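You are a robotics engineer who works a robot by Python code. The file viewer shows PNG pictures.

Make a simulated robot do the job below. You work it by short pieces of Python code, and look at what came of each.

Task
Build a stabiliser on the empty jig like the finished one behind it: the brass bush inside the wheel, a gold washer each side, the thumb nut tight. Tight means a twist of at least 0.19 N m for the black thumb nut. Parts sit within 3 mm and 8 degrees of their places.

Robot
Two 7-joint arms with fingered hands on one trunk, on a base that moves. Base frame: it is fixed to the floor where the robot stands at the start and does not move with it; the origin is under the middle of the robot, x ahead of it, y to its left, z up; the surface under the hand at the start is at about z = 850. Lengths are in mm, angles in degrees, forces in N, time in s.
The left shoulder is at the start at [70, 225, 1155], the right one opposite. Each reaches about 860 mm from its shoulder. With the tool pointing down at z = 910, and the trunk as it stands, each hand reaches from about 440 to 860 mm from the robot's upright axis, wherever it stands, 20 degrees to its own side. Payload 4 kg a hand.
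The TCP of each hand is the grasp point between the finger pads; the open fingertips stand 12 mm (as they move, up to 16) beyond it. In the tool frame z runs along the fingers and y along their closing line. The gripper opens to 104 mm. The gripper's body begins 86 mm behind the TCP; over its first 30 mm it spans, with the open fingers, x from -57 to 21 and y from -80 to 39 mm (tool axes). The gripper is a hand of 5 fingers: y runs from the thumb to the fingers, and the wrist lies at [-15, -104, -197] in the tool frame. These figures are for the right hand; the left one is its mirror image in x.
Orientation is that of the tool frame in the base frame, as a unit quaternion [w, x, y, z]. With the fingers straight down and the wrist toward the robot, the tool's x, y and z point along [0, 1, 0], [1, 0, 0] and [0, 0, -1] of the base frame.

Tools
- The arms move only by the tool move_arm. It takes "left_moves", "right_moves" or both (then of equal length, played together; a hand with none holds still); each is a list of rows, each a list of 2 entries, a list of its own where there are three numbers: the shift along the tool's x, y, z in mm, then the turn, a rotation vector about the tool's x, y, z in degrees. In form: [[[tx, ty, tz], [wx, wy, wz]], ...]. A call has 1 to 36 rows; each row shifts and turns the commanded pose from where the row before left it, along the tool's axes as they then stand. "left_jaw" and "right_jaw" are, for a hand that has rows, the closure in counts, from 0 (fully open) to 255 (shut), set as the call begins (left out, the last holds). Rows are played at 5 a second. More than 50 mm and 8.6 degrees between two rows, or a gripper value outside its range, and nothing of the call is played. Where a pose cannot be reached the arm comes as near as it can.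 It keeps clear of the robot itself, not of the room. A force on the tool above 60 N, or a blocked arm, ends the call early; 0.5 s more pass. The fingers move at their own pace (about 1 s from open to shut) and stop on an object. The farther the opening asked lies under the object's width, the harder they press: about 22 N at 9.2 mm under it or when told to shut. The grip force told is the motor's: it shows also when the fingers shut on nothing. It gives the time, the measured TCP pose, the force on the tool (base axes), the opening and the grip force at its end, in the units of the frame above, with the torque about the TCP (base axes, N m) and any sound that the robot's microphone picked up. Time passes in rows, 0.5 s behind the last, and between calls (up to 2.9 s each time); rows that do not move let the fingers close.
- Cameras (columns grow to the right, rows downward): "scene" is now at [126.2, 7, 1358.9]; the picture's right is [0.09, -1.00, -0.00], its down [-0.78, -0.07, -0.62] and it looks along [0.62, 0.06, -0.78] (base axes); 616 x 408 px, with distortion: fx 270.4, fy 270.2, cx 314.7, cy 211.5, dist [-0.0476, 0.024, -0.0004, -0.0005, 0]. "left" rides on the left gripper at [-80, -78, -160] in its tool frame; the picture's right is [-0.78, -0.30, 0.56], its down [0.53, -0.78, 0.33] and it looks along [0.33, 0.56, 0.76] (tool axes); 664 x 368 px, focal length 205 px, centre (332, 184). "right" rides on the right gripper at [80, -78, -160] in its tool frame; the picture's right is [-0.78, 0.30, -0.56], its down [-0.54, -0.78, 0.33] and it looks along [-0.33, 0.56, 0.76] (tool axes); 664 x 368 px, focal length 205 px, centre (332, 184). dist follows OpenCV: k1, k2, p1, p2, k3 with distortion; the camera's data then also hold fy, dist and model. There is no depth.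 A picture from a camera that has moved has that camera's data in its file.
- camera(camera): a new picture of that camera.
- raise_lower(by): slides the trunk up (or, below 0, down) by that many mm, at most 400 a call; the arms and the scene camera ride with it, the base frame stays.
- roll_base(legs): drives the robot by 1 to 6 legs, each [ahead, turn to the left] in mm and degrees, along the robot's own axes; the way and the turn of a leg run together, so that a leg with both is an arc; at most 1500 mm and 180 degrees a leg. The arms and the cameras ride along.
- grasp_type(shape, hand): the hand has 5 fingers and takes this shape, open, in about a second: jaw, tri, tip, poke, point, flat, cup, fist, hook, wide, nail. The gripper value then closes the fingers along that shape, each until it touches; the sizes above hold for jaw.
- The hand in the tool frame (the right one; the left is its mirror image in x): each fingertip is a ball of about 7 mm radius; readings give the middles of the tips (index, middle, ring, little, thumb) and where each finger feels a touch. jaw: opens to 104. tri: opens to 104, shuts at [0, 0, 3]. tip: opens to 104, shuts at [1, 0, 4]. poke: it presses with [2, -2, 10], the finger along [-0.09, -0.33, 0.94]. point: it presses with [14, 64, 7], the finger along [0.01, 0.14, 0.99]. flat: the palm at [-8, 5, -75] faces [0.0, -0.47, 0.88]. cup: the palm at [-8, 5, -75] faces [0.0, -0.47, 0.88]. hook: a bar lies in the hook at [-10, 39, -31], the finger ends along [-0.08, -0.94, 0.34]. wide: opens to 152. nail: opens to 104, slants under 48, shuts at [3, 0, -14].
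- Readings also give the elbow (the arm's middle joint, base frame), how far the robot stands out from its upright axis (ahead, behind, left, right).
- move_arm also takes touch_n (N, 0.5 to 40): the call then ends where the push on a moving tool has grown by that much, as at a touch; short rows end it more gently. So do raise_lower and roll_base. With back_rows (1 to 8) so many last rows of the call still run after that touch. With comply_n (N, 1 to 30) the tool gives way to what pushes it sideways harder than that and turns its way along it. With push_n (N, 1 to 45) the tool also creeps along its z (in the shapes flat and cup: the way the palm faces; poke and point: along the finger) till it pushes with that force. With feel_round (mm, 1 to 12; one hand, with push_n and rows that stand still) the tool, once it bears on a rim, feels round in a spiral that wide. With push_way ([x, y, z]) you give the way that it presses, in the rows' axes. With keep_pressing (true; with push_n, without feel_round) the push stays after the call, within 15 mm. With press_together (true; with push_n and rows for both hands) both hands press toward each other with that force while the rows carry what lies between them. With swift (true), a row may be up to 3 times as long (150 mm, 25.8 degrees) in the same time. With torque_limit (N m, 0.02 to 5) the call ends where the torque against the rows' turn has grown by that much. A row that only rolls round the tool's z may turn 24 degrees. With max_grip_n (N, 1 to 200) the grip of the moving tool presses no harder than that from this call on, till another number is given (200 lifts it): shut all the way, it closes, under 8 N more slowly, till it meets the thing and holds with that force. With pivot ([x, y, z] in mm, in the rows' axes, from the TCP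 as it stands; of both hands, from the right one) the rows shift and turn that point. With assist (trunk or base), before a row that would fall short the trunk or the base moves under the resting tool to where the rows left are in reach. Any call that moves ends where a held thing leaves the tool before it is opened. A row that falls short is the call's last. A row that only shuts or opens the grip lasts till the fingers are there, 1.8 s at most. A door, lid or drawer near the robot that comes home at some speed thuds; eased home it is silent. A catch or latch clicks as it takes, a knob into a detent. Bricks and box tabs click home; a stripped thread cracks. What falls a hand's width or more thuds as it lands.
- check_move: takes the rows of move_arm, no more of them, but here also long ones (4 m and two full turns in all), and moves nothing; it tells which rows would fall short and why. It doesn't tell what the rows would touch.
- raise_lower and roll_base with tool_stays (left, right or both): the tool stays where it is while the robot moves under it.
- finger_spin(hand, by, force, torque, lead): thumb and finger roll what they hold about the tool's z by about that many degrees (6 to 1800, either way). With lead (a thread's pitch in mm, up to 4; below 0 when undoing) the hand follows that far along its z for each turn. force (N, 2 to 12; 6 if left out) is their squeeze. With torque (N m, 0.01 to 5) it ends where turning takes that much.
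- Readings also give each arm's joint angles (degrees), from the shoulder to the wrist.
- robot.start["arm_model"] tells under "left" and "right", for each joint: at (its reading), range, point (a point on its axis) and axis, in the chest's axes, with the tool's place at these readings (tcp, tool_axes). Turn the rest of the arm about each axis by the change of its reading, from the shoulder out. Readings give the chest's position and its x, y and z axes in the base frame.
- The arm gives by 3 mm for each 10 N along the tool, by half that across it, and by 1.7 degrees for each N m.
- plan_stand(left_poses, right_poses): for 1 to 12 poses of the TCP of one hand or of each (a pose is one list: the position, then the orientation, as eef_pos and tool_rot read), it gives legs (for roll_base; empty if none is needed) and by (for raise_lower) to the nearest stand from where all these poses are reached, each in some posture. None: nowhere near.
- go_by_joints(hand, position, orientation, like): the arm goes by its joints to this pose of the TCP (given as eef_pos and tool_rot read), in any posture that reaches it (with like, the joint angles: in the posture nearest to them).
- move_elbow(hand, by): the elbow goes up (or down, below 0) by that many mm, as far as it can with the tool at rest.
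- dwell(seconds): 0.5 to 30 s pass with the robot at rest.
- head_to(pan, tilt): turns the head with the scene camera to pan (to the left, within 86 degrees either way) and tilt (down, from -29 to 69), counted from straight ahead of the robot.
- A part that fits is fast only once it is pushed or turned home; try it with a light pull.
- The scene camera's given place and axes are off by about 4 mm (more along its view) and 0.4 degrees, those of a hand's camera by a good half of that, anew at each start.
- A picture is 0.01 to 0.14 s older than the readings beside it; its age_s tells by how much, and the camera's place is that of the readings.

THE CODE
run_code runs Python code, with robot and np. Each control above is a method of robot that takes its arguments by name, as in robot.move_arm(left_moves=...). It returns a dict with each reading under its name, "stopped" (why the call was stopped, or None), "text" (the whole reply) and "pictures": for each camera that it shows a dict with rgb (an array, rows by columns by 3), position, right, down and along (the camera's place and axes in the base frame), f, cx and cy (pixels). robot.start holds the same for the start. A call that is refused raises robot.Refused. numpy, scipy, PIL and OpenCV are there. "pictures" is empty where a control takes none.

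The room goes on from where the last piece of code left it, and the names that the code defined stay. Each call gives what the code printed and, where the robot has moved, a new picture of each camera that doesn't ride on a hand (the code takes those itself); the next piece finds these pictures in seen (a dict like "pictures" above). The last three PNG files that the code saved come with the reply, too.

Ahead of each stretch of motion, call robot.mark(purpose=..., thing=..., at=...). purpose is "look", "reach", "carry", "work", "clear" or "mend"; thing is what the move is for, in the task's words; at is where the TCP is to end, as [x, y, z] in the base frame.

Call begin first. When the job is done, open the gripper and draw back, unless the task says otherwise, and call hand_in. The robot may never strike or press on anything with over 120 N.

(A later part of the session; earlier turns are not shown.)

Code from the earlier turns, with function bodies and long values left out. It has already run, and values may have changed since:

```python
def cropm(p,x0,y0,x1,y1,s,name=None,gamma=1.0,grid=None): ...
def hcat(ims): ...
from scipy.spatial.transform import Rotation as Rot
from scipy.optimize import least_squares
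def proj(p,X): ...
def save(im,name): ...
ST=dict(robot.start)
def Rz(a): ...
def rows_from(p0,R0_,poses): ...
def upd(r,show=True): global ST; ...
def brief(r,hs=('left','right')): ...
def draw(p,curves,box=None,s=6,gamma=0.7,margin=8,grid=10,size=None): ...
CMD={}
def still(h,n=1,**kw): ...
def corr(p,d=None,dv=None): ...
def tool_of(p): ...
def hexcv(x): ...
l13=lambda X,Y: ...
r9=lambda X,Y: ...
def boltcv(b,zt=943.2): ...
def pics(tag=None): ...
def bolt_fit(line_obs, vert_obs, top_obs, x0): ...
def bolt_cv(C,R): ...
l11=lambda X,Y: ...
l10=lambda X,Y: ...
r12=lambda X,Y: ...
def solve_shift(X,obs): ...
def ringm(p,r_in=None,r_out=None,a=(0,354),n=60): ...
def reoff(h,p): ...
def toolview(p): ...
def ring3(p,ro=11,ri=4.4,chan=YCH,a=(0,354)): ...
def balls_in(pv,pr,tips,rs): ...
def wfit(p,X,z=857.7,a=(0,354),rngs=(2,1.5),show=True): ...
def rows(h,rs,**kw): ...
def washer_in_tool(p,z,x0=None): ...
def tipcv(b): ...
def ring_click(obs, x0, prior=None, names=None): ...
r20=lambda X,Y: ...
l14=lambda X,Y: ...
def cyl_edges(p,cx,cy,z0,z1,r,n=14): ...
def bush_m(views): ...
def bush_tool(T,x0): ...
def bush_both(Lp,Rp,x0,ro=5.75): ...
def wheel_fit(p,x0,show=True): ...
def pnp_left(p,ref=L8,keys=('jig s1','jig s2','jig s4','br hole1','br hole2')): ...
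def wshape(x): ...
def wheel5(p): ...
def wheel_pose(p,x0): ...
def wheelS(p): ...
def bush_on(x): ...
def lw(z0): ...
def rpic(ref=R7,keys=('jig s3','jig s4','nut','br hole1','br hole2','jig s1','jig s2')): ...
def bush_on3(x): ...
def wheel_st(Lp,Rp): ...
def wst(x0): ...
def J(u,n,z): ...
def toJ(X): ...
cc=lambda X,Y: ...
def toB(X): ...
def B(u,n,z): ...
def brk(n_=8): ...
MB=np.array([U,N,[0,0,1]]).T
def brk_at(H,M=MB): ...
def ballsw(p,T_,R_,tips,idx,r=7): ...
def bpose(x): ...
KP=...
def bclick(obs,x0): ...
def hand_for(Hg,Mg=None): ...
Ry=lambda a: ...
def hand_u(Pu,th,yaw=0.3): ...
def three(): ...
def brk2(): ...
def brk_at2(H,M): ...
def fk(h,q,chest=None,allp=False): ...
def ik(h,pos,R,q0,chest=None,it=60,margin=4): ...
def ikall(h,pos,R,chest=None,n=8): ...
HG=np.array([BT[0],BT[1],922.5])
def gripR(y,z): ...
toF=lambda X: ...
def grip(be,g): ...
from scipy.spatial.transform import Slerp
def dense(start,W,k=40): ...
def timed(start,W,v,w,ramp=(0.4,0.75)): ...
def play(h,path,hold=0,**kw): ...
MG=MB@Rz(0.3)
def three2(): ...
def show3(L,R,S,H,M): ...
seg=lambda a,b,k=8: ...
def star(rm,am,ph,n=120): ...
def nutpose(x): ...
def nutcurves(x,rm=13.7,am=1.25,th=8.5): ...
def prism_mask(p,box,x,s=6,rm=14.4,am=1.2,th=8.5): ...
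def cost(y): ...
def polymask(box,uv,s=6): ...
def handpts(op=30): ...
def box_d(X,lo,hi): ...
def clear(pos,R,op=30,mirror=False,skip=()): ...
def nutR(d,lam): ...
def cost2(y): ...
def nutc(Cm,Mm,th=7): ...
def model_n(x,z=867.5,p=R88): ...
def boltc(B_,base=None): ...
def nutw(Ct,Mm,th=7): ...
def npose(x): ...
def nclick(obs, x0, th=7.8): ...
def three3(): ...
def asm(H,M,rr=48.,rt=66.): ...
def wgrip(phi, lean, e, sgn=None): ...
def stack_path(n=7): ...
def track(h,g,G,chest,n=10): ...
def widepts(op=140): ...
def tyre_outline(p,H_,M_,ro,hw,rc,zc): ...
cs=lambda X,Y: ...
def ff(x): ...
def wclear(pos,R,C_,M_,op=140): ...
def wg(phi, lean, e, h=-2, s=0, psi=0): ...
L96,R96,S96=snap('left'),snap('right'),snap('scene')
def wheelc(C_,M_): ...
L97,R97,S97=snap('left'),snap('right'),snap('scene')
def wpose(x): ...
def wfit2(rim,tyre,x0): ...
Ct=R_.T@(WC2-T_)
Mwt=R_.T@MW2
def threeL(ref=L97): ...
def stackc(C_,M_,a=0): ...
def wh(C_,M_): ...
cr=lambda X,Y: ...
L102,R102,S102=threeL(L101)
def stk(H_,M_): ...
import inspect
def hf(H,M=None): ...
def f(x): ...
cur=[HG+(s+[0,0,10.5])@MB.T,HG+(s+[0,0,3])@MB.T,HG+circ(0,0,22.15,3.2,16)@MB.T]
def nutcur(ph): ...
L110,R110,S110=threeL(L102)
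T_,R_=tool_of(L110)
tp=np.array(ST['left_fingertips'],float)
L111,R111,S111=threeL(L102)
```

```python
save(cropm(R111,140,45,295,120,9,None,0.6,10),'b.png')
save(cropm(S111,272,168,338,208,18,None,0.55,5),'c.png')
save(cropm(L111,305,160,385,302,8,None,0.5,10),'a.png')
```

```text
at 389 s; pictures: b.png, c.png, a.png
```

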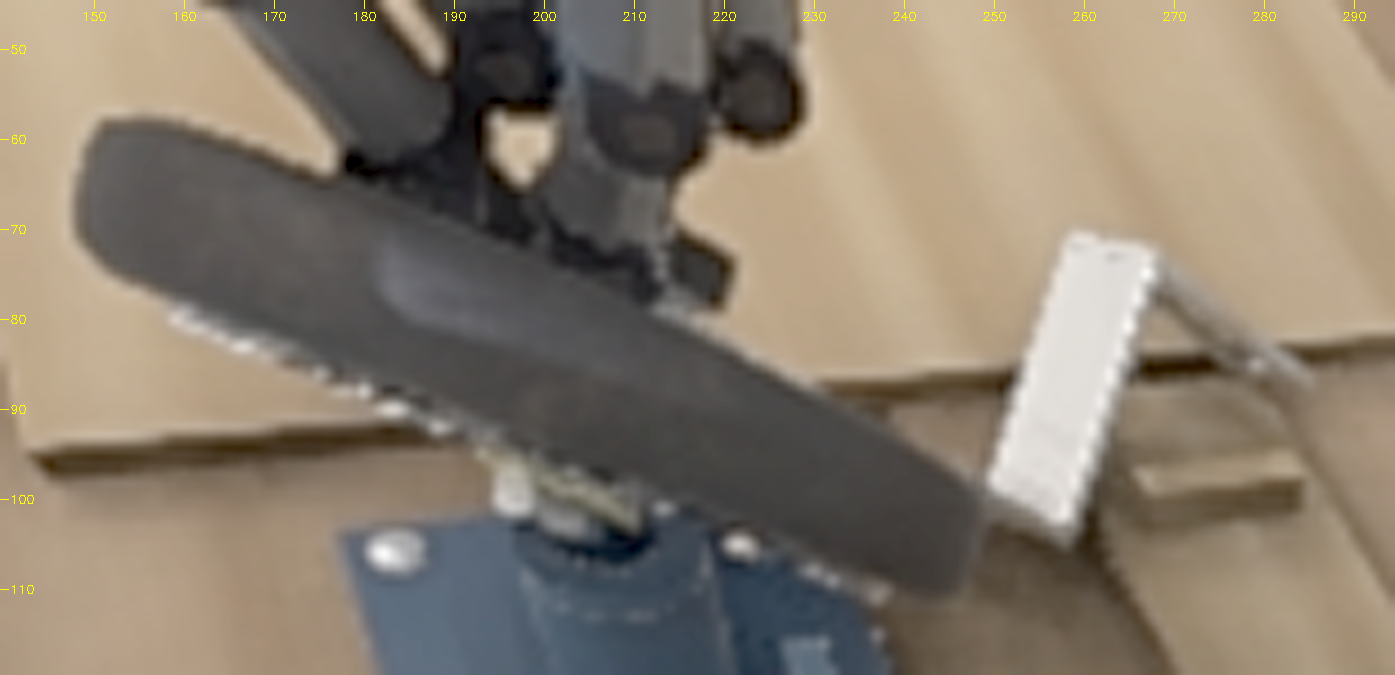

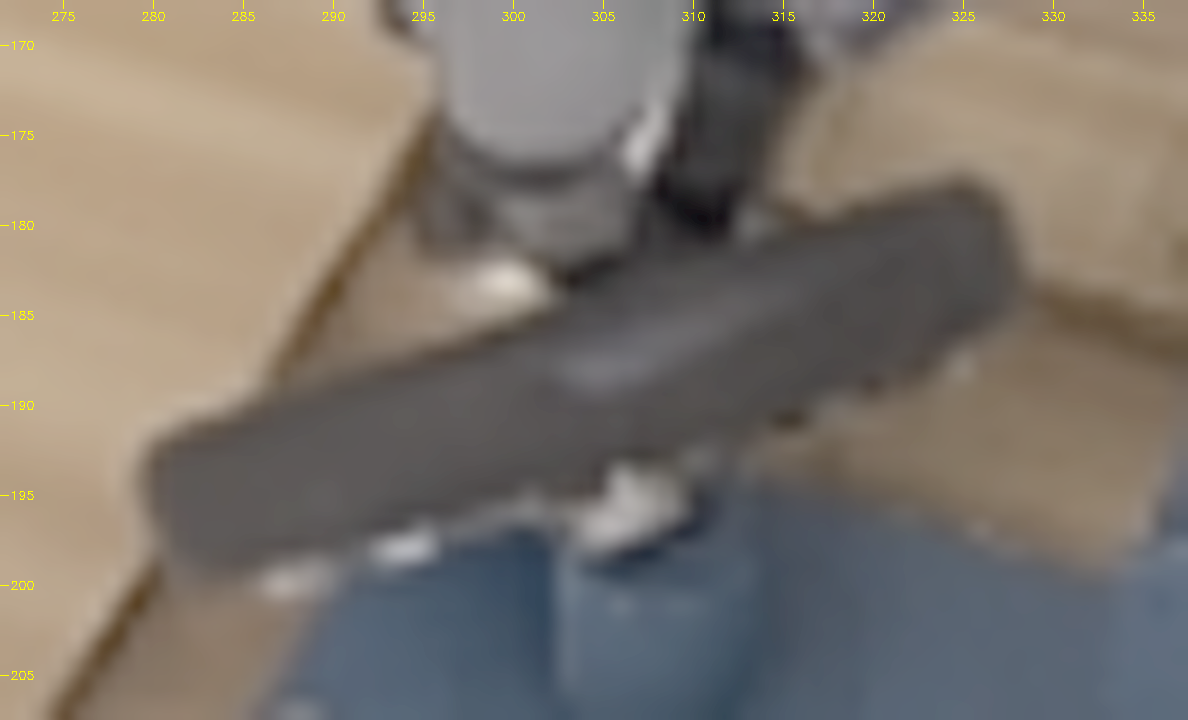

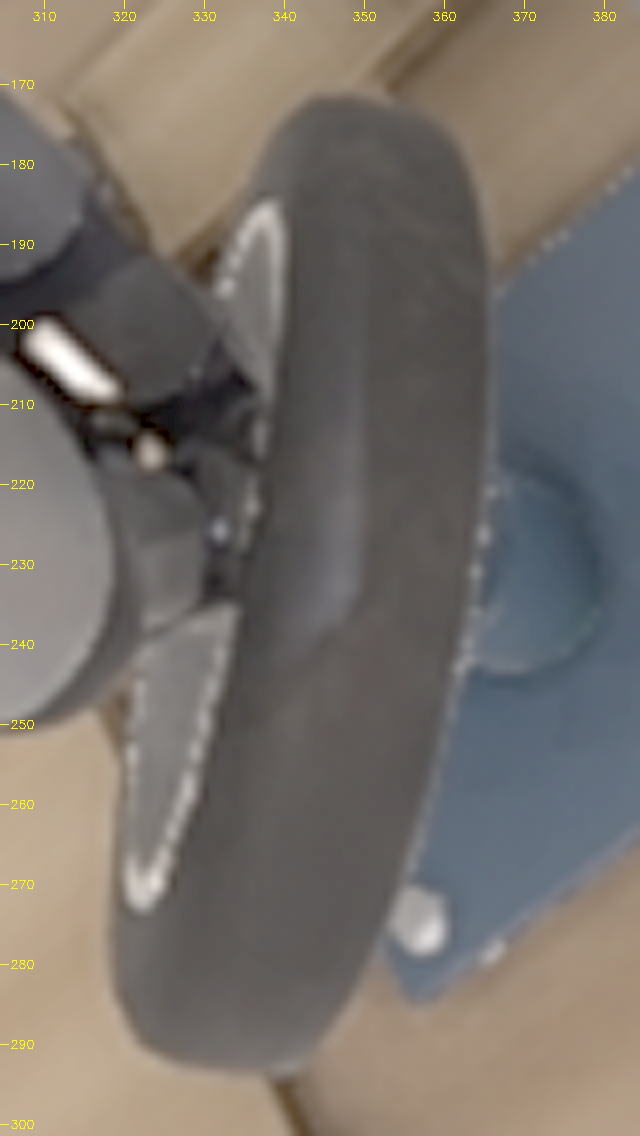

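```python
def px(p,box,s,L): return [(p,np.array([box[0]+a/s-0.5,box[1]+b/s-0.5])) for a,b in L]
tyre=px(R111,(140,45),9,[(74,200),(97,127),(150,117),(230,137),(320,175),(100,270),(150,295),(760,360),(850,407),(950,465),(986,510),(965,585),(920,600)])\
    +px(S111,(272,168),18,[(138,480),(155,440),(300,385),(500,325),(850,212),(960,180),(1005,215),(1028,280),(980,335),(210,575),(165,550)])\
    +px(L111,(305,160),8,[(255,170),(300,107),(350,95),(430,115),(475,190),(492,300),(492,400),(420,830),(370,970),(315,1055),(260,1076),(170,1065),(125,1025),(112,950)])
rim=px(L111,(305,160),8,[(265,208),(280,240),(275,320),(228,275),(142,903),(170,845),(200,740),(222,650),(132,760),(130,850),(252,500)])
x=wfit2(rim,tyre,[500,75,905,-25,35])
WC3,Mw3=wpose(x); ax=Mw3[:,2]; print('axis',ax,'tilt',np.degrees(np.arccos(ax[2])),'az',np.degrees(np.arctan2(ax[1],ax[0])),'J',toJ(WC3),'head',toJ(WC3-ax*20))
# bracket spin from right-camera clicks
def f(a):
    M_=Mw3@Rot.from_rotvec(np.radians([a[1],a[2],0])).as_matrix()@Rz(a[0]); H_=WC3+M_@[0,0,18.5]
    ob=[('tp',(258.5,70.3)),('tm',(268,72)),('lout_p',None),('lin_m',(258.5,103)),('em',(285.3,86.3))]
    return np.concatenate([proj(corr(R111),H_+M_@np.array(KP[k]))[0]-uv for k,uv in ob if uv]+[a[1:]*0.3])
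s=least_squares(f,[35,0,0]); print(np.round(s.x,1),np.round(s.fun,1))
a=s.x; M3=Mw3@Rot.from_rotvec(np.radians([a[1],a[2],0])).as_matrix()@Rz(a[0]); H3=WC3+M3@[0,0,18.5]
print('heel',[H3+M3@np.array(k) for k in ((91,12,-3),(91,-12,-3),(140,12,52),(140,-12,52))])
cv_=wheelc(WC3,Mw3)+stk(H3,M3)
save(draw(R111,cv_,box=(140,35,295,130),s=8),'b.png'); save(draw(S111,cv_,box=(262,150,350,215),s=12),'c.png'); save(draw(L111,cv_,box=(260,130,400,302),s=6),'a.png')
T_,R_=tool_of(L111); tp=np.array(ST['left_fingertips'],float)
for t in tp: print(np.round((T_+R_@t-H3)@M3,1))
```

```text
[497.41  77.15 907.73 -24.12  40.94] [ 1.1 -0.2 -0.7 -0.8 -0.2  0.1  0.5 -0.8 -0.6 -0.8 -1.1 -0.6 -0.1 -0.2 -0.4 -0.3  0.   0.1  0.1  0.5  0.2  0.5  0.8  0.4 -0.3 -0.1  0.4  0.   0.3  0.1  0.1
  0.3  0.  -0.3  0.4 -0.1 -0.9 -0.5  0.5  1.4  1.1 -0.7  1.3  0.9  0.7  0.8 -0.8 -1.1  1. ]
axis [0.64 0.37 0.68] tilt 47.52302687466891 az 30.50535116118607 J [ -9.98   1.98 907.73] head [  0.73  -8.16 894.23]
[ 2.9 -1.   2.2] [-0.2 -0.2 -0.   0.2 -0.4 -0.5  0.5  0.2 -0.3  0.7]
heel [array([571.43,  84.01, 851.7 ]), array([575.98,  62.01, 860.15]), array([643.36,  99.72, 853.84]), array([647.91,  77.72, 862.3 ])]
[-18.2 -20.9 -11.3]
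[-57.9 -29.5  31. ]
[-60.8 -19.   46.1]
[-60.4 -10.   56.3]
[-24.4 -18.9 -16.1]
at 389 s; pictures: b.png, c.png, a.png
```

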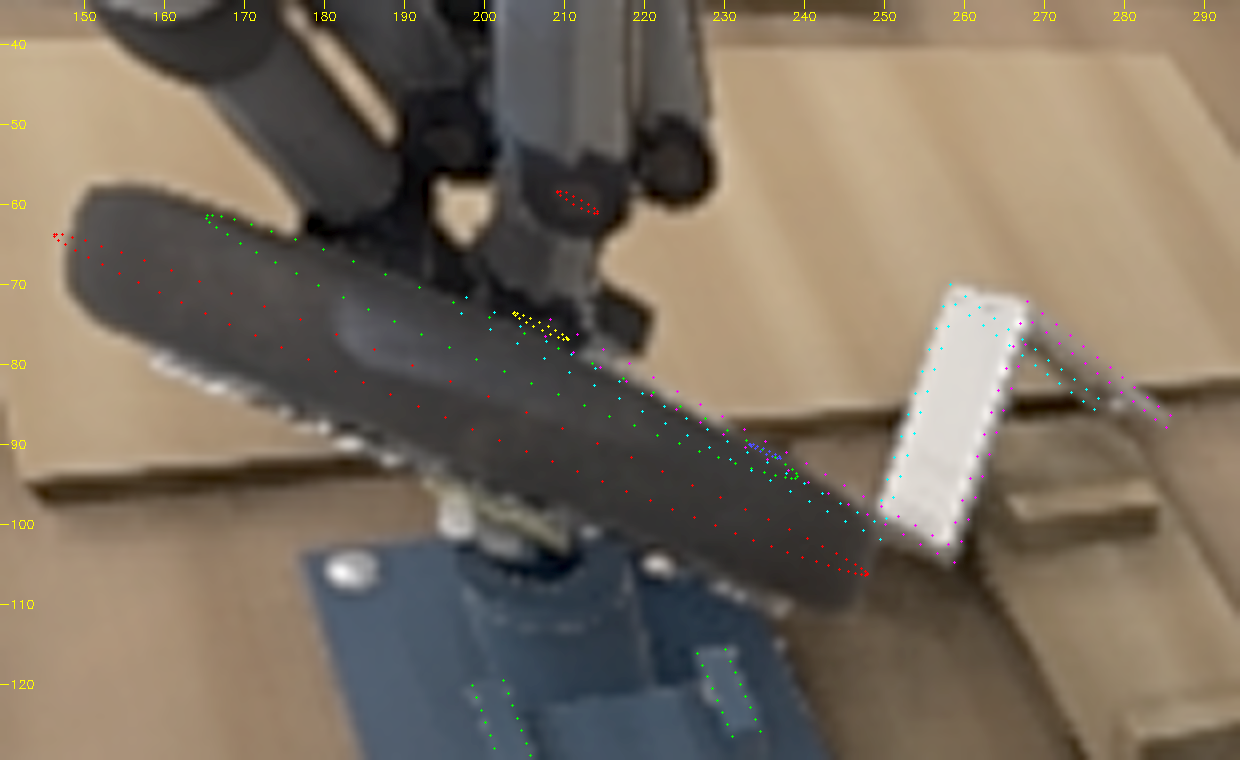

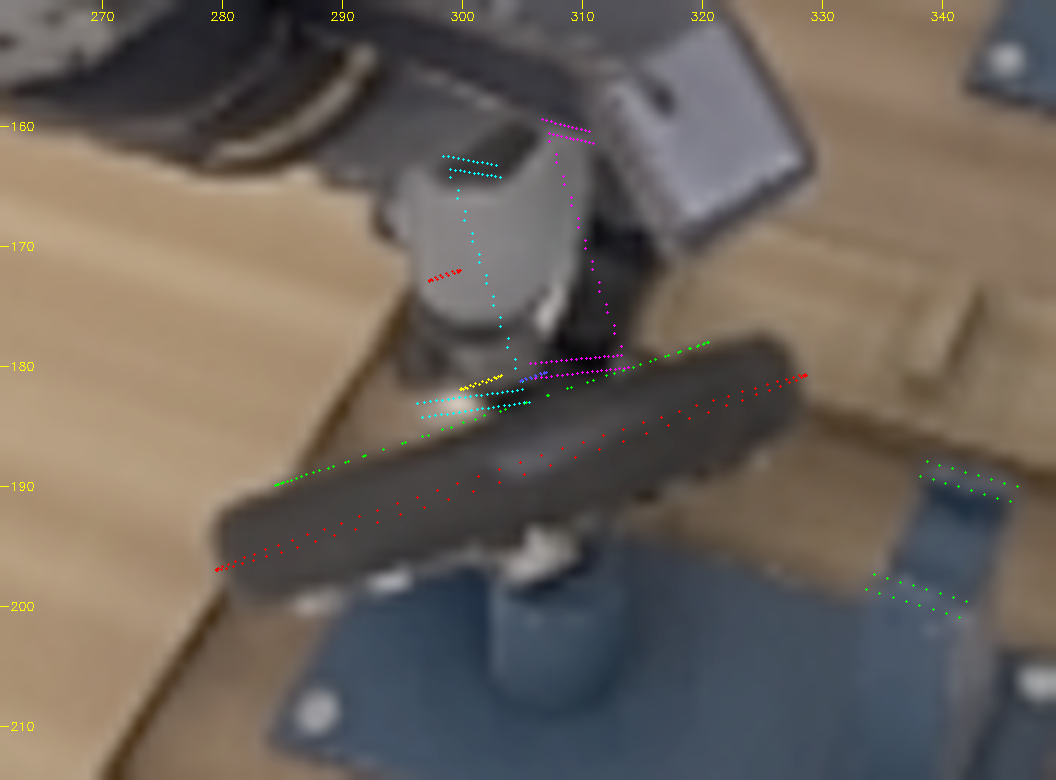

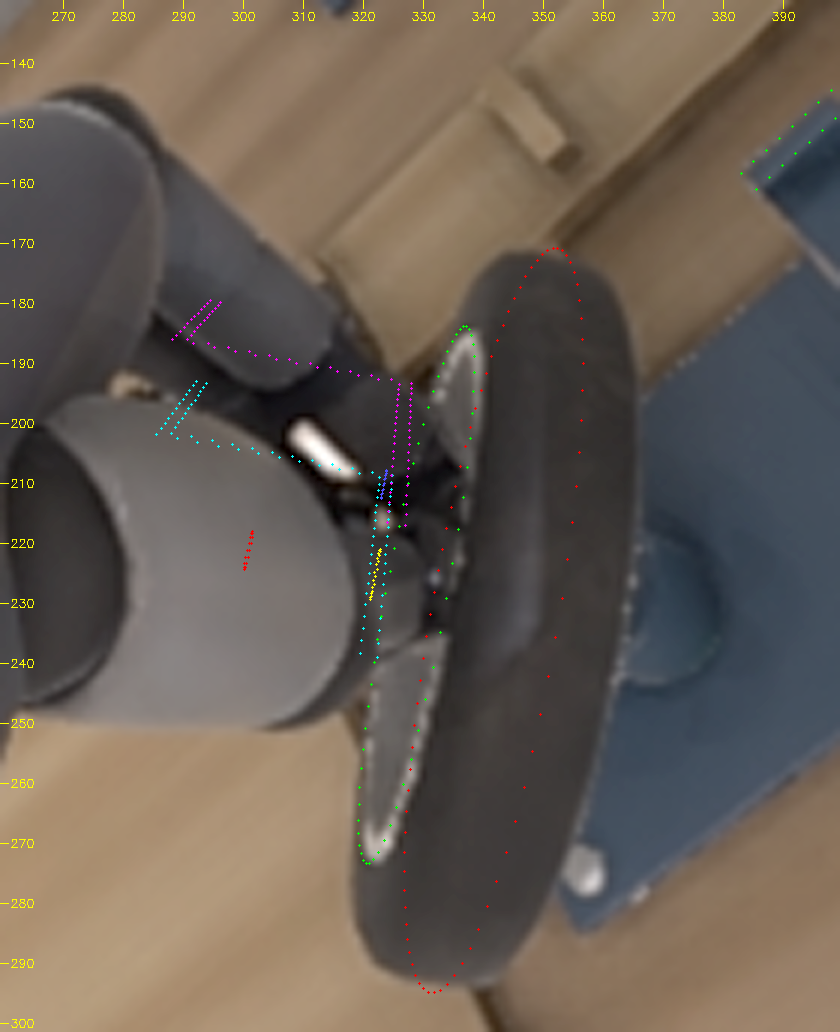

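```python
print('prev hand in wheel frame',np.round(Mwt.T,2),Ct)
def gplan(C_,Mb,a,lean):
    # closing line at angle a from the bracket (stack frame Mb); lean about the closing line
    y=np.array([np.cos(np.radians(a)),np.sin(np.radians(a)),0]); Rw=gripR(y,[0,0,-1.])@Rot.from_euler('y',lean,degrees=True).as_matrix()
    R=Mb@Rw; return C_-R@np.array([6.3,0.4,-5.0]),R
Mb=Mw3@Rz(2.9)
print(np.round((gplan(np.zeros(3),np.eye(3),51,12)[1]),2),np.round((gplan(np.zeros(3),np.eye(3),51,-12)[1]),2))
reoff('left',L111)
p0,R0=CMD['left']
for a in (70,78,86):
  for lean in (12,-12,0):
    g=gplan(WC3,Mb,a,lean); pre=(g[0]-g[1][:,2]*55,g[1])
    W=[(p0+ax*38,R0),(pre[0]+[0,0,25],Slerp([0,1],Rot.from_matrix([R0,g[1]]))(0.75).as_matrix()),pre,g]
    path=timed(CMD['left'],W,25,8)
    t=robot.check_move(left_moves=rows_from(*CMD['left'],path))['text']
    print(a,lean,'z',np.round(g[1][:,2],2),len(path),t[:150].replace('\n',' '))
    print('    ',wclear(*g,WC3,Mb,140))
```

```text
prev hand in wheel frame [[-0.73  0.65  0.21]
 [ 0.63  0.76 -0.16]
 [-0.26  0.02 -0.97]] [ 6.3  0.4 -5. ]
[[-0.76  0.63 -0.16]
 [ 0.62  0.78  0.13]
 [ 0.21  0.   -0.98]] [[-0.76  0.63  0.16]
 [ 0.62  0.78 -0.13]
 [-0.21  0.   -0.98]]
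tool [492.33  67.13 931.05] reading [490.4  64.1 936.7] rot err [0.51 0.1  0.23]
70 12 z [-0.78 -0.28 -0.56] 19 left hand would fall short: row 13, 14, 15, 16 (row 13: the arm is stretched; short by 2.0 mm and 4.0 degrees; no clear posture reaches the last pose 
     {'post': (19.6, 12), 'plate': (15.1, 0), 'bench': (3.0, 1), 'lboard': (-1.2, 0), 'bboard': (50.2, 3), 'model': (8.8, 24), 'upper': (35.6, 4), 'riser': (35.6, 4), 'lower': (30.9, 3), 'nut': (21.7, 17), 'tyre': (7.8, 5)}
70 -12 z [-0.46 -0.45 -0.76] 20 every row is in reach left fingertips at the last pose, as now bent (base frame): [[502.0, 74.0, 896.0], [515.0, 94.0, 943.0], [505.0, 101.0, 957.0], 
     {'post': (21.6, 12), 'plate': (19.1, 1), 'bench': (6.2, 1), 'lboard': (0.7, 1), 'bboard': (70.7, 3), 'model': (76.9, 24), 'upper': (67.3, 4), 'riser': (66.1, 3), 'lower': (39.8, 3), 'nut': (21.3, 17), 'tyre': (7.9, 5)}
70 0 z [-0.64 -0.37 -0.68] 19 left hand would fall short: row 16 (row 16: the arm is stretched; short by 7.0 mm and 7.0 degrees; another posture of the arm reaches the last pose; w
     {'post': (20.5, 12), 'plate': (17.3, 0), 'bench': (4.5, 1), 'lboard': (-0.2, 0), 'bboard': (60.2, 3), 'model': (41.9, 24), 'upper': (51.1, 4), 'riser': (51.1, 4), 'lower': (36.0, 3), 'nut': (22.8, 17), 'tyre': (7.8, 5)}
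78 12 z [-0.78 -0.31 -0.54] 20 left hand would fall short: row 14, 15, 16, 17 (row 14: the arm is stretched; short by 5.0 mm and 7.0 degrees; no clear posture reaches the last pose 
     {'post': (15.8, 12), 'plate': (19.4, 0), 'bench': (8.0, 1), 'lboard': (2.0, 0), 'bboard': (53.5, 4), 'model': (-3.6, 24), 'upper': (39.6, 4), 'riser': (39.6, 4), 'lower': (35.1, 3), 'nut': (21.5, 17), 'tyre': (7.8, 5)}
78 -12 z [-0.46 -0.43 -0.78] 20 every row is in reach left fingertips at the last pose, as now bent (base frame): [[502.0, 75.0, 896.0], [516.0, 93.0, 944.0], [506.0, 97.0, 959.0], [
     {'post': (18.4, 12), 'plate': (23.2, 1), 'bench': (11.1, 1), 'lboard': (4.1, 1), 'bboard': (78.5, 3), 'model': (67.1, 24), 'upper': (71.8, 4), 'riser': (71.8, 4), 'lower': (41.8, 3), 'nut': (20.8, 17), 'tyre': (7.9, 5)}
78 0 z [-0.64 -0.37 -0.68] 20 left hand would fall short: row 16, 17 (row 16: the arm is stretched; short by 6.0 mm and 7.0 degrees; the last pose is in reach with the trunk moved 
     {'post': (17.1, 12), 'plate': (21.3, 1), 'bench': (9.4, 1), 'lboard': (2.7, 1), 'bboard': (68.0, 3), 'model': (31.8, 24), 'upper': (55.4, 4), 'riser': (55.4, 4), 'lower': (39.0, 3), 'nut': (22.8, 17), 'tyre': (7.8, 5)}
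86 12 z [-0.78 -0.33 -0.53] 21 left hand would fall short: row 14, 15, 16, 17, 18 (row 14: the arm is stretched; short by 3.0 mm and 7.0 degrees; no clear posture reaches the last p
     {'post': (17.9, 12), 'plate': (23.2, 1), 'bench': (13.8, 1), 'lboard': (6.9, 1), 'bboard': (57.3, 4), 'model': (-1.3, 24), 'upper': (44.5, 4), 'riser': (44.5, 4), 'lower': (38.6, 3), 'nut': (21.6, 17), 'tyre': (7.8, 5)}
86 -12 z [-0.46 -0.4  -0.79] 21 every row is in reach left fingertips at the last pose, as now bent (base frame): [[501.0, 77.0, 895.0], [516.0, 91.0, 944.0], [507.0, 93.0, 960.0], [
     {'post': (20.5, 12), 'plate': (27.1, 1), 'bench': (16.9, 1), 'lboard': (9.9, 1), 'bboard': (79.7, 11), 'model': (59.2, 24), 'upper': (76.1, 4), 'riser': (76.1, 4), 'lower': (42.9, 3), 'nut': (20.6, 17), 'tyre': (7.9, 5)}
86 0 z [-0.64 -0.37 -0.68] 21 left hand would fall short: row 16, 17, 18 (row 16: joint 6 at its end (1 is at the shoulder); short by 6.0 mm and 8.0 degrees; no clear posture reach
     {'post': (19.3, 12), 'plate': (25.0, 1), 'bench': (15.1, 1), 'lboard': (8.1, 1), 'bboard': (73.6, 4), 'model': (26.3, 24), 'upper': (60.0, 4), 'riser': (60.0, 4), 'lower': (41.3, 3), 'nut': (22.8, 17), 'tyre': (7.8, 5)}
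at 389 s; pictures: scene
```

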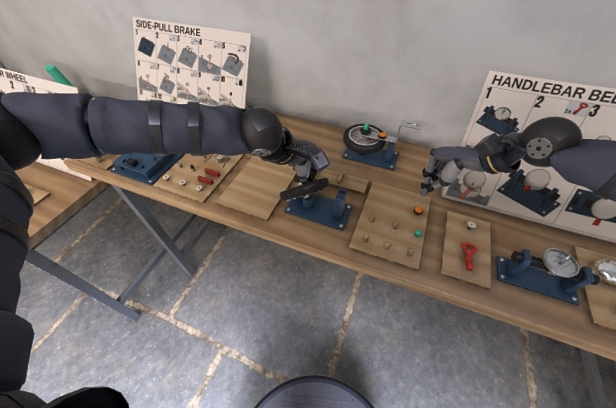

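```python
g=gplan(WC3,Mb,83,-12); pre=(g[0]-g[1][:,2]*68,g[1])
W=[(p0+ax*46,R0),(pre[0]+[0,0,18],Slerp([0,1],Rot.from_matrix([R0,g[1]]))(0.7).as_matrix()),pre]
path=timed(CMD['left'],W,16,8,ramp=(0.2,0.4,0.7))
def sclear(p,R,op=0):
    S_=handpts(op); S_[:,0]*=-1; X=(p+S_[:,:3]@R.T-H3)@M3
    rr=np.hypot(X[:,0],X[:,1])
    dn=np.hypot(np.maximum(0,rr-15.5),np.maximum(0,np.abs(X[:,2]-5)-5.5))-S_[:,3]
    db=np.hypot(np.maximum(0,rr-4),np.maximum(0,X[:,2]-22.2))-S_[:,3]
    dt=np.hypot(np.maximum(0,np.abs(rr-52)-9),np.maximum(0,X[:,2]+6.5))-S_[:,3]
    return np.round([dn.min(),db.min(),dt.min()],1)
for p,R in [CMD['left']]+path: print(sclear(p,R),end=' ')
print(len(path))
assert min(sclear(p,R).min() for p,R in path[3:])>2
robot.mark(purpose='mend',thing='tipped stabiliser stack (tyre)',at=list(map(float,g[0])))
r=play('left',path)
r=upd(robot.grasp_type(shape='wide',hand='left')); brief(r,['left'])
L112,R112,S112=threeL(L97)
save(draw(R112,cv_,box=(140,35,295,130),s=8),'b.png'); save(draw(S112,cv_,box=(262,150,350,215),s=12),'c.png'); save(draw(L112,cv_[:7],box=(200,60,480,330),s=4),'a.png')
```

```text
[ 5.1 11.9 -9.3] [ 3.  12.  -7.3] [ 0.7 12.2 -1.4] [ 1.1 12.6  9.2] [ 6.1 13.3 23.5] [15.2 16.4 32.9] [16.8 17.4 34.1] [18.4 17.7 35.3] [20.  18.3 36.6] [21.7 19.1 38.1] [23.5 20.1 39.7] [25.2 21.3 41.5] [27.  22.5 43.3] [28.9 23.9 45.3] [30.8 25.4 47.4] [32.8 26.9 49.6] [33.  26.5 50.6] [30.2 23.1 49.7] [27.7 19.8 49. ] [25.5 16.6 48.8] [24.2 14.4 48.7] [23.4 13.2 48.8] [23.  12.6 48.8] 22
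stopped: stopped in row 1 (left hand): the held thing left the tool; the commanded pose is now the measured one
t: 389.6 | left joints allow a turn about the tool's z of: [180.0, -150.0] | stopped in row 1 (left hand): the held thing left the tool; the commanded pose is now the measured one
left pos [493.6  66.8 931.8] rot [  0.16   0.   -26.66] F [-0.5, 1.8, 0.0] T [-0.09, -0.02, -0.01] w 0.2 gf 22.1 tip
   tips [[-6.0, -19.3, -7.2], [11.2, 1.2, -55.1], [24.7, -6.8, -61.0], [35.5, -7.0, -66.3], [5.1, 16.2, -8.0]] q [96.7, 35.4, -106.9, 105.4, 60.7, -51.3, 56.5]
   meas-cmd [0. 0. 0.]
t: 391.0
left pos [493.5  67.9 930.5] rot [  0.     0.   -26.66] F [-0.7, 0.5, -0.2] T [-0.01, 0.04, 0.01] w 147.3 gf 0.1 wide
   tips [[-4.0, 80.4, -13.0], [10.8, 81.0, -11.7], [28.2, 77.4, -12.3], [46.7, 68.3, -28.7], [0.4, -79.6, -11.4]] q [96.7, 35.5, -106.9, 105.5, 60.6, -51.2, 56.6]
jig s4 0.99 [-1.  -0.6  0. ]; 
pnp n 1 [0.59, 0.19, 0.19, 0.02, -0.03, -0.02] rms px 0.1
jig s3 0.75 [-0.4 -0.2  0. ]; 
jig s4 0.99 [0.2 1.  0. ]; 
pnp n 2 [-0.06, -0.36, 0.12, -0.02, 0.0, 0.02] rms px 0.45
jig s2 0.95 [-0.2  0.2  0. ]; jig s4 0.97 [-0.4  0.2  0. ]; jig s3 1.0 [-0.4  0.2  0. ]; 
pnp n 3 [0.07, -0.06, 0.05, -0.01, -0.01, -0.0] rms px 0.02
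at 404 s; pictures: scene, b.png, c.png, a.png
```

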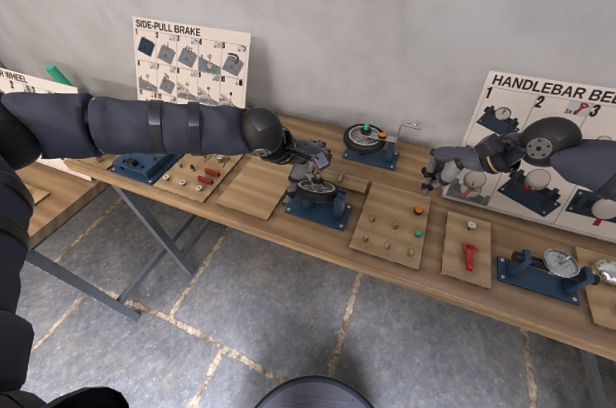

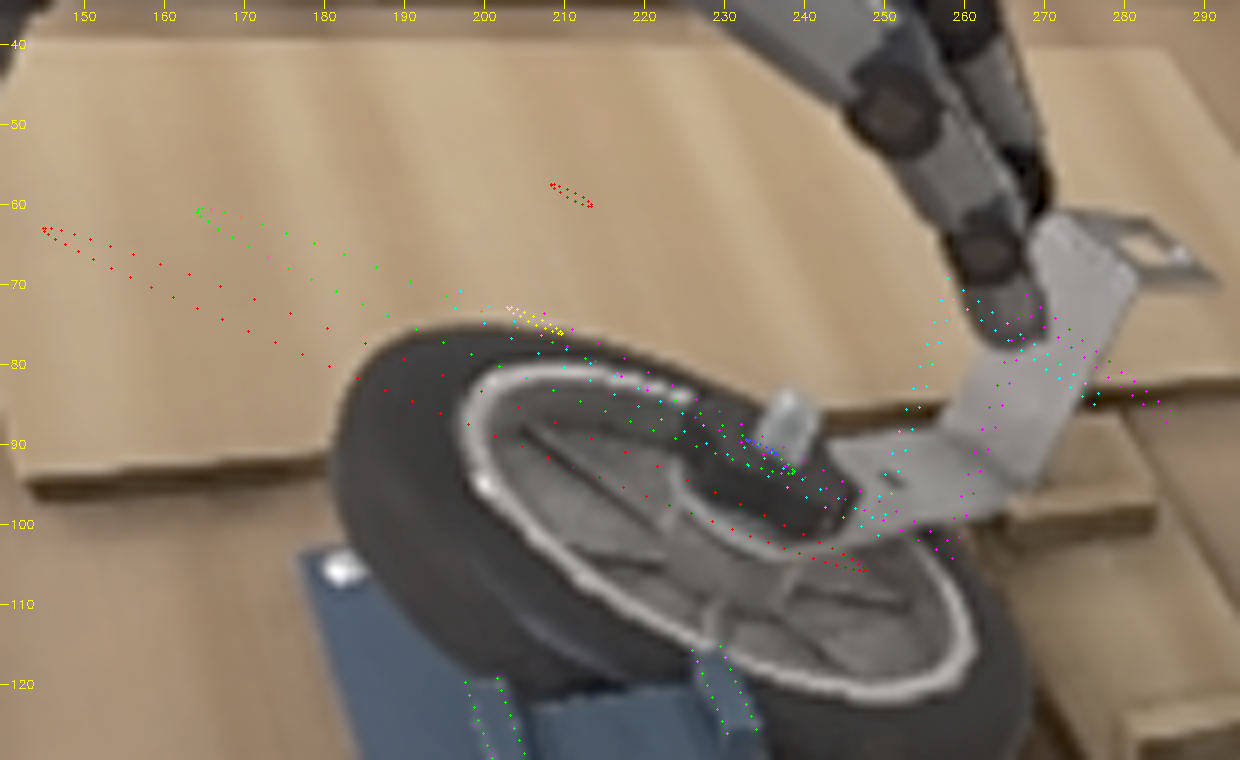

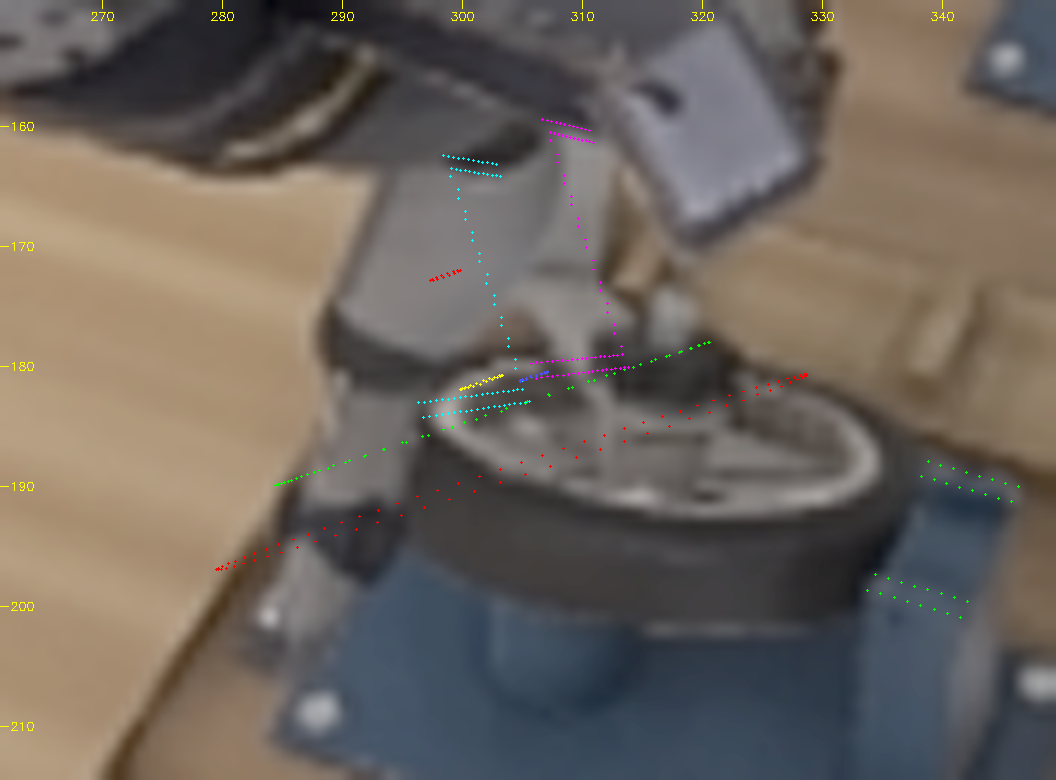

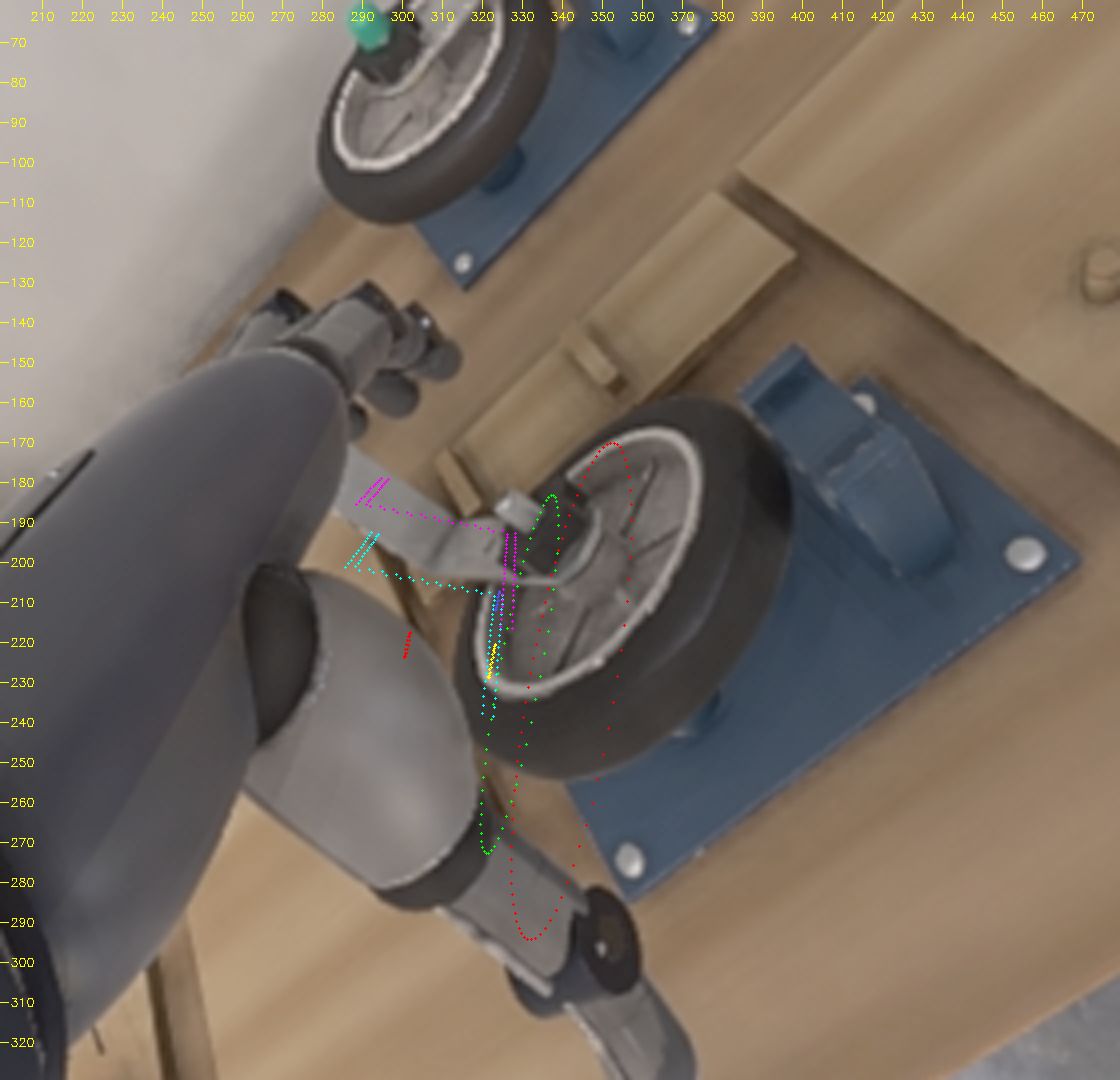

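```python
L113,R113,S113=threeL(L97)
save(cropm(R113,170,50,305,150,10,None,0.55,10),'b.png')
save(cropm(S113,280,150,350,215,16,None,0.55,5),'c.png')
save(cropm(L113,275,148,410,262,9,None,0.55,10),'a.png')
```

```text
jig s4 0.99 [-0.8 -0.6  0. ]; 
pnp n 1 [0.45, 0.2, 0.19, 0.02, -0.03, -0.02] rms px 0.09

jig s4 0.99 [0.2 1.  0. ]; 
pnp n 1 [-0.17, -0.76, 0.07, -0.03, 0.01, -0.01] rms px 0.07
jig s2 0.95 [-0.2  0.2  0. ]; jig s4 0.97 [-0.4  0.2  0. ]; jig s3 1.0 [-0.4  0.2  0. ]; 
pnp n 3 [0.07, -0.06, 0.05, -0.01, -0.01, -0.0] rms px 0.02
at 418 s; pictures: b.png, c.png, a.png
```

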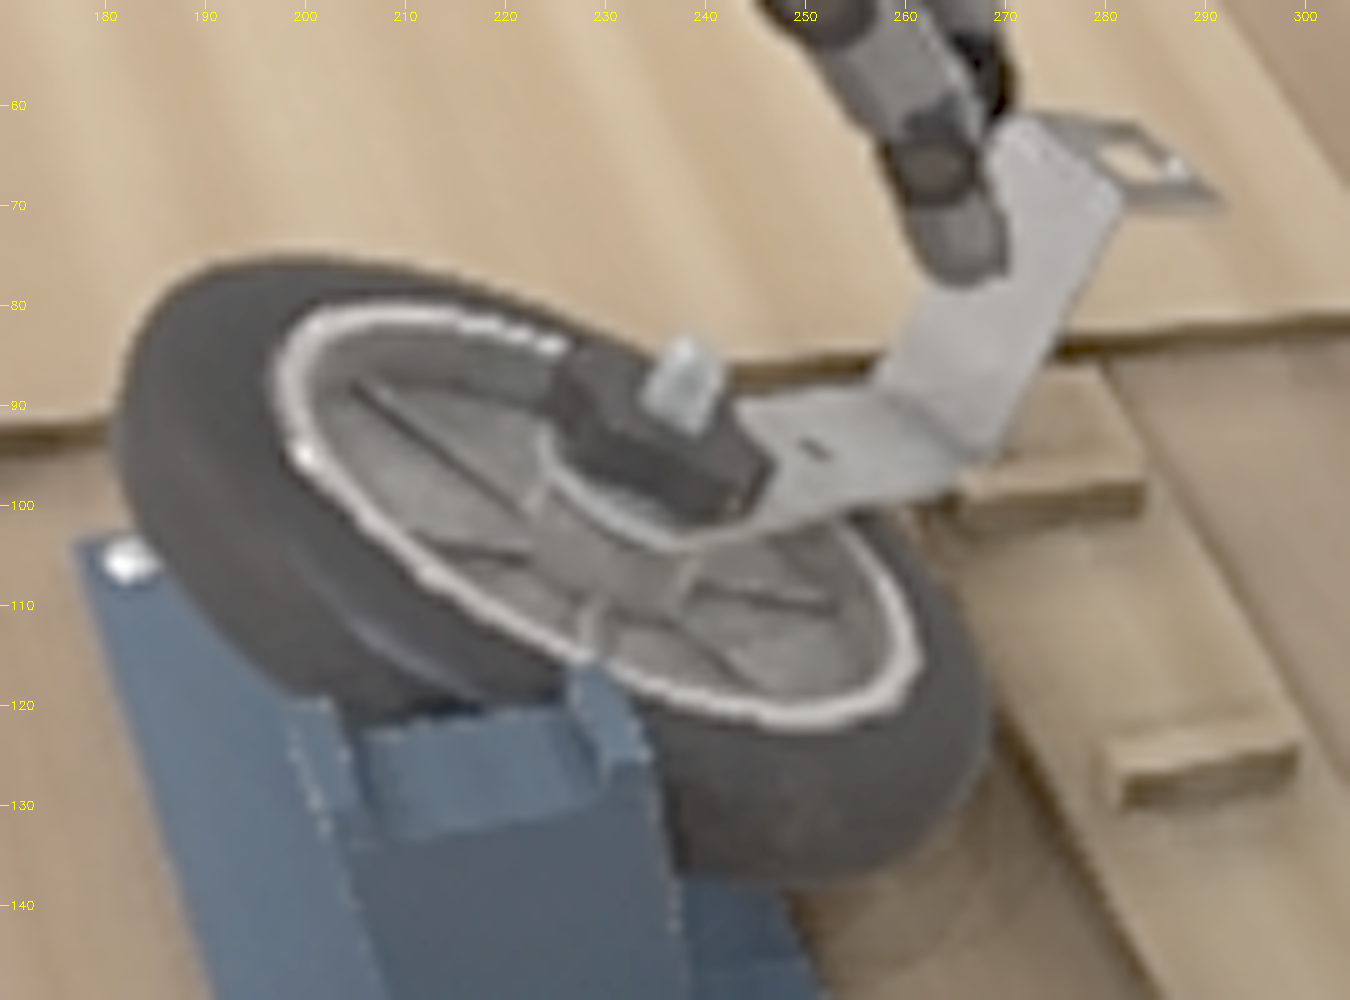

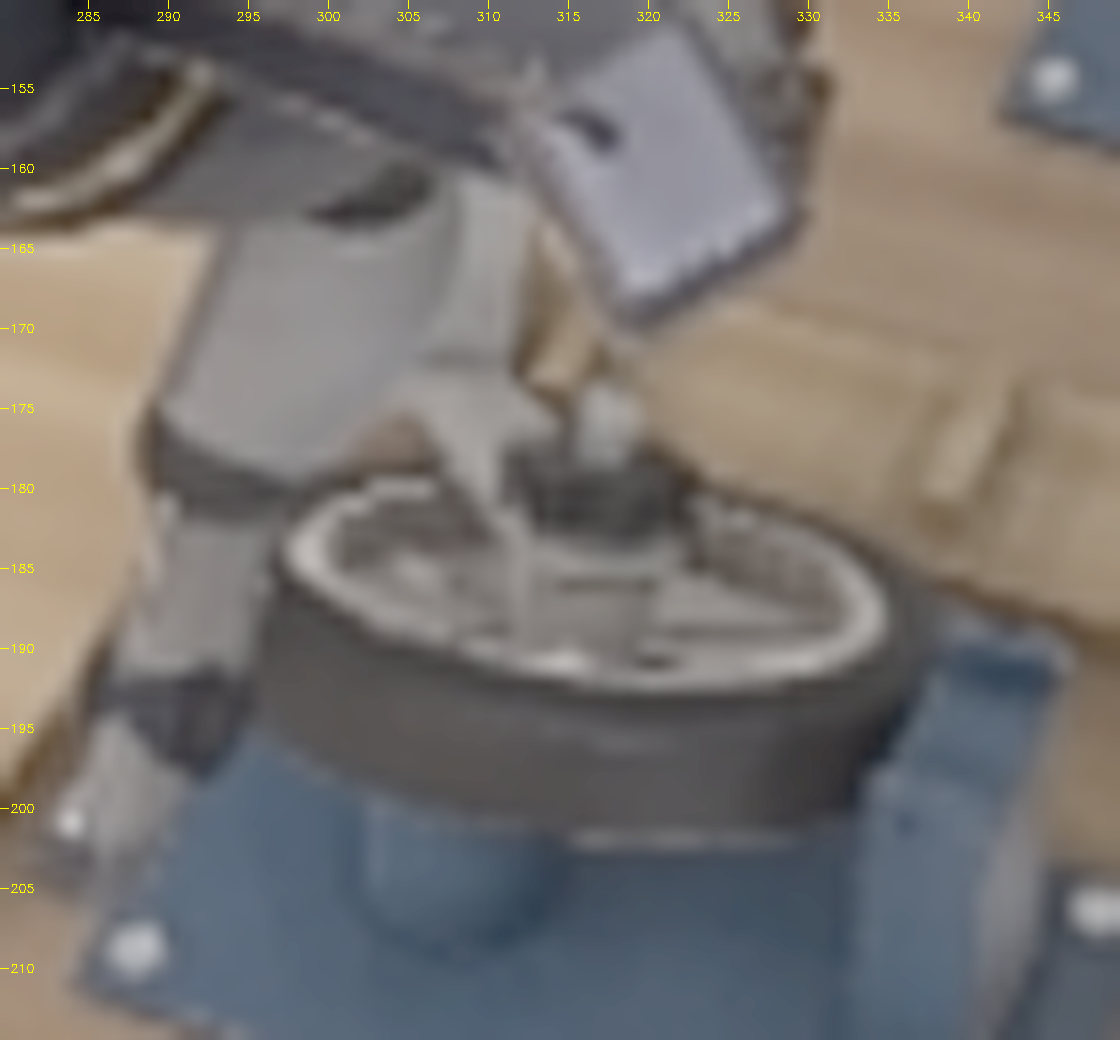

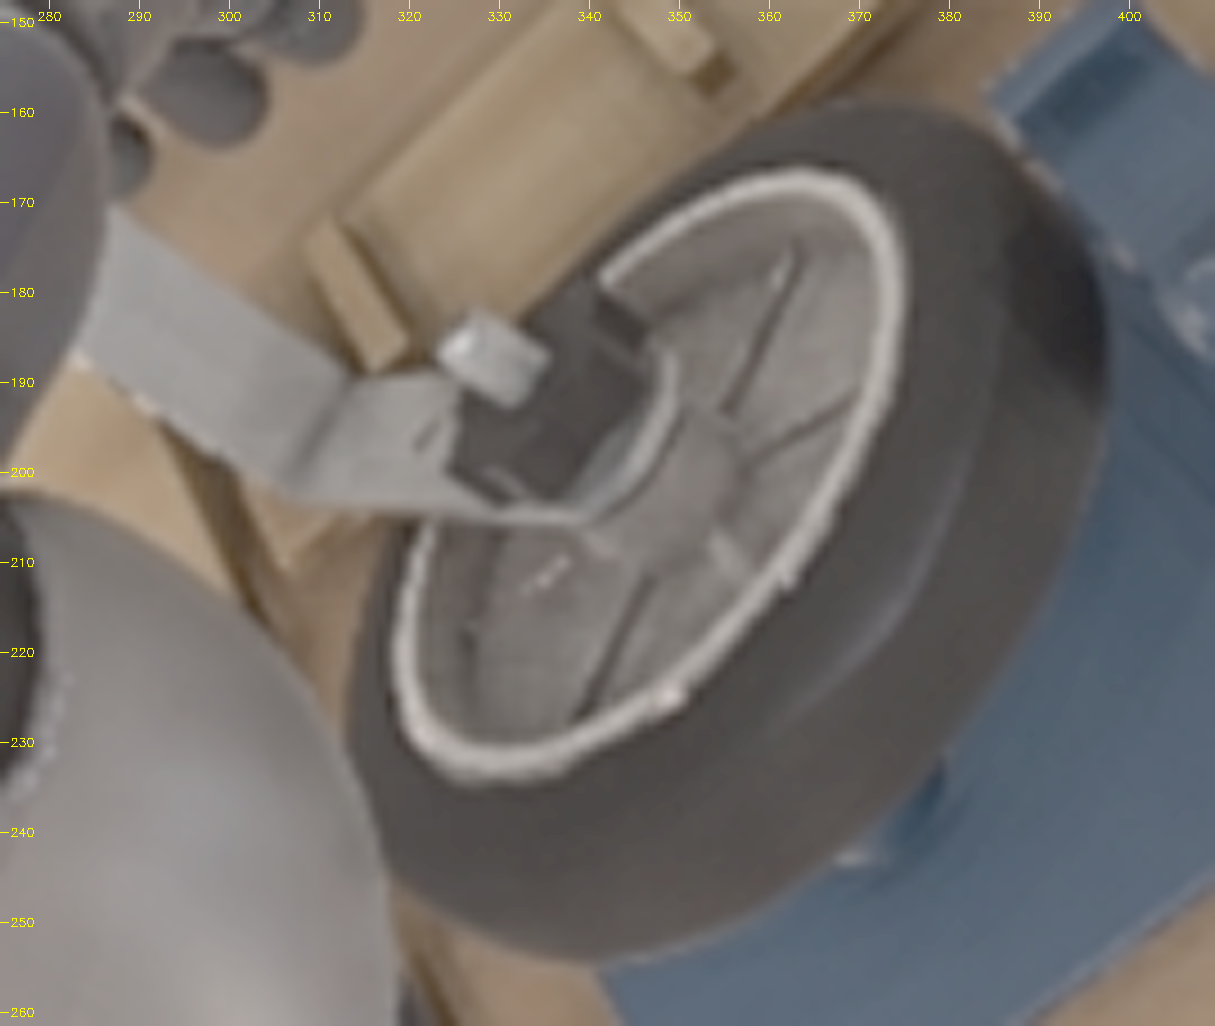

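```python
tyre=px(R113,(170,50),10,[(110,430),(130,335),(200,270),(300,254),(420,275),(520,308),(150,555),(220,645),(990,715),(965,790),(900,860),(800,882),(950,605)])\
    +px(L113,(275,148),9,[(650,215),(760,125),(870,98),(980,135),(1105,300),(1108,400),(1060,580),(960,750),(800,890),(680,945),(580,960),(460,925),(345,720),(365,580)])\
    +px(S113,(280,150),16,[(255,720),(330,785),(480,825),(860,810),(900,570)])
rim=px(L113,(275,148),9,[(620,265),(700,210),(800,180),(870,215),(895,290),(870,410),(820,520),(740,620),(670,695),(570,750),(490,763),(425,735),(405,660),(412,580)])\
    +px(R113,(170,50),10,[(290,385),(320,328),(400,315),(500,330),(310,460),(440,580),(550,645),(700,700),(820,717),(895,685),(905,630),(860,545)])\
    +px(S113,(280,150),16,[(305,550),(350,605),(560,665),(700,680),(830,658),(870,610),(820,555)])
x=wfit2(rim,tyre,[520,50,885,5,30])
WC4,Mw4=wpose(x); ax=Mw4[:,2]; print('axis',ax,'tilt',np.degrees(np.arccos(ax[2])),'az',np.degrees(np.arctan2(ax[1],ax[0])),'J',toJ(WC4),'head',toJ(WC4-ax*20))
ob=[(R113,'tip',(238.2,83.6)),(R113,'h2',(250.8,94.1)),(R113,'tp',(271.5,61)),(R113,'tm',(281.7,68.5)),(R113,'ep',(283,61.5)),(R113,'em',(291.7,69.6)),(R113,'lin_p',(256.5,88.5)),(R113,'lin_m',(267.5,95.5)),
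    (L113,'tip',(325.5,184.6)),(L113,'h2',(322.2,195.7)),(L113,'lin_m',(314,189)),(L113,'lin_p',(306.5,201.8)),(S113,'tip',(317.4,174.5))]
M0=Mw4@Rz(45); x0=list(WC4+ax*18.5)+list(np.degrees(Rot.from_matrix(MB.T@M0).as_rotvec()))
xb=bclick(ob,x0); H4,M4=bpose(xb)
print('H',H4,'rel wheel',(H4-WC4)@Mw4,np.degrees(Rot.from_matrix(Mw4.T@M4).as_rotvec()))
print('heel',[H4+M4@np.array(k) for k in ((91,12,-3),(91,-12,-3),(140,12,52),(140,-12,52))])
cv_=wheelc(WC4,Mw4)+stk(H4,M4)
save(draw(R113,cv_,box=(170,50,305,150),s=8),'b.png'); save(draw(S113,cv_,box=(280,150,350,215),s=12),'c.png'); save(draw(L113,cv_,box=(275,148,410,262),s=7),'a.png')
```

```text
[517.46  51.24 885.39   4.82  26.52] [ 0.1 -0.5 -1.2 -1.  -0.1  0.4  0.2  0.  -0.4  0.1 -0.1  0.4 -0.2  0.9 -1.4 -1.3  0.4  0.1  0.3  0.1 -0.6 -0.1  0.3  0.4  0.3 -0.5 -1.2  1.  -0.   0.4  1.
  0.  -0.4 -0.2  0.2 -0.   0.2 -0.1  0.3 -0.1  0.7  0.3  0.1  0.3 -0.5 -0.3 -0.4 -0.1 -0.4 -0.4  0.5  0.   0.  -0.   0.5  0.5  0.  -0.2  0.3  0.3 -0.4 -0.
  0.1 -0.  -0.2]
axis [ 0.45 -0.08  0.89] tilt 26.955158939309186 az -10.310878208989752 J [  9.38  28.4  885.39] head [ 10.28  19.38 867.56]
click fit [525.12, 49.86, 902.2, -20.99, 28.02, 123.21] [ 0.  -0.  -0.3  0.3 -1.3 -1.4 -0.   0.7 -0.1 -0.3  1.3  0.   0.7 -0.7  0.5  0.9 -0.2 -0.1  0.1  0.1  0.3  0.   0.   0.7  0.2 -0.3]
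H [525.12  49.86 902.2 ] rel wheel [-0.66  0.14 18.51] [-1.42  2.05 19.78]
heel [array([595.75,  93.77, 863.24]), array([602.79,  71.4 , 858.17]), array([662.5 , 108.55, 890.68]), array([669.53,  86.18, 885.61])]
at 418 s; pictures: b.png, c.png, a.png
```

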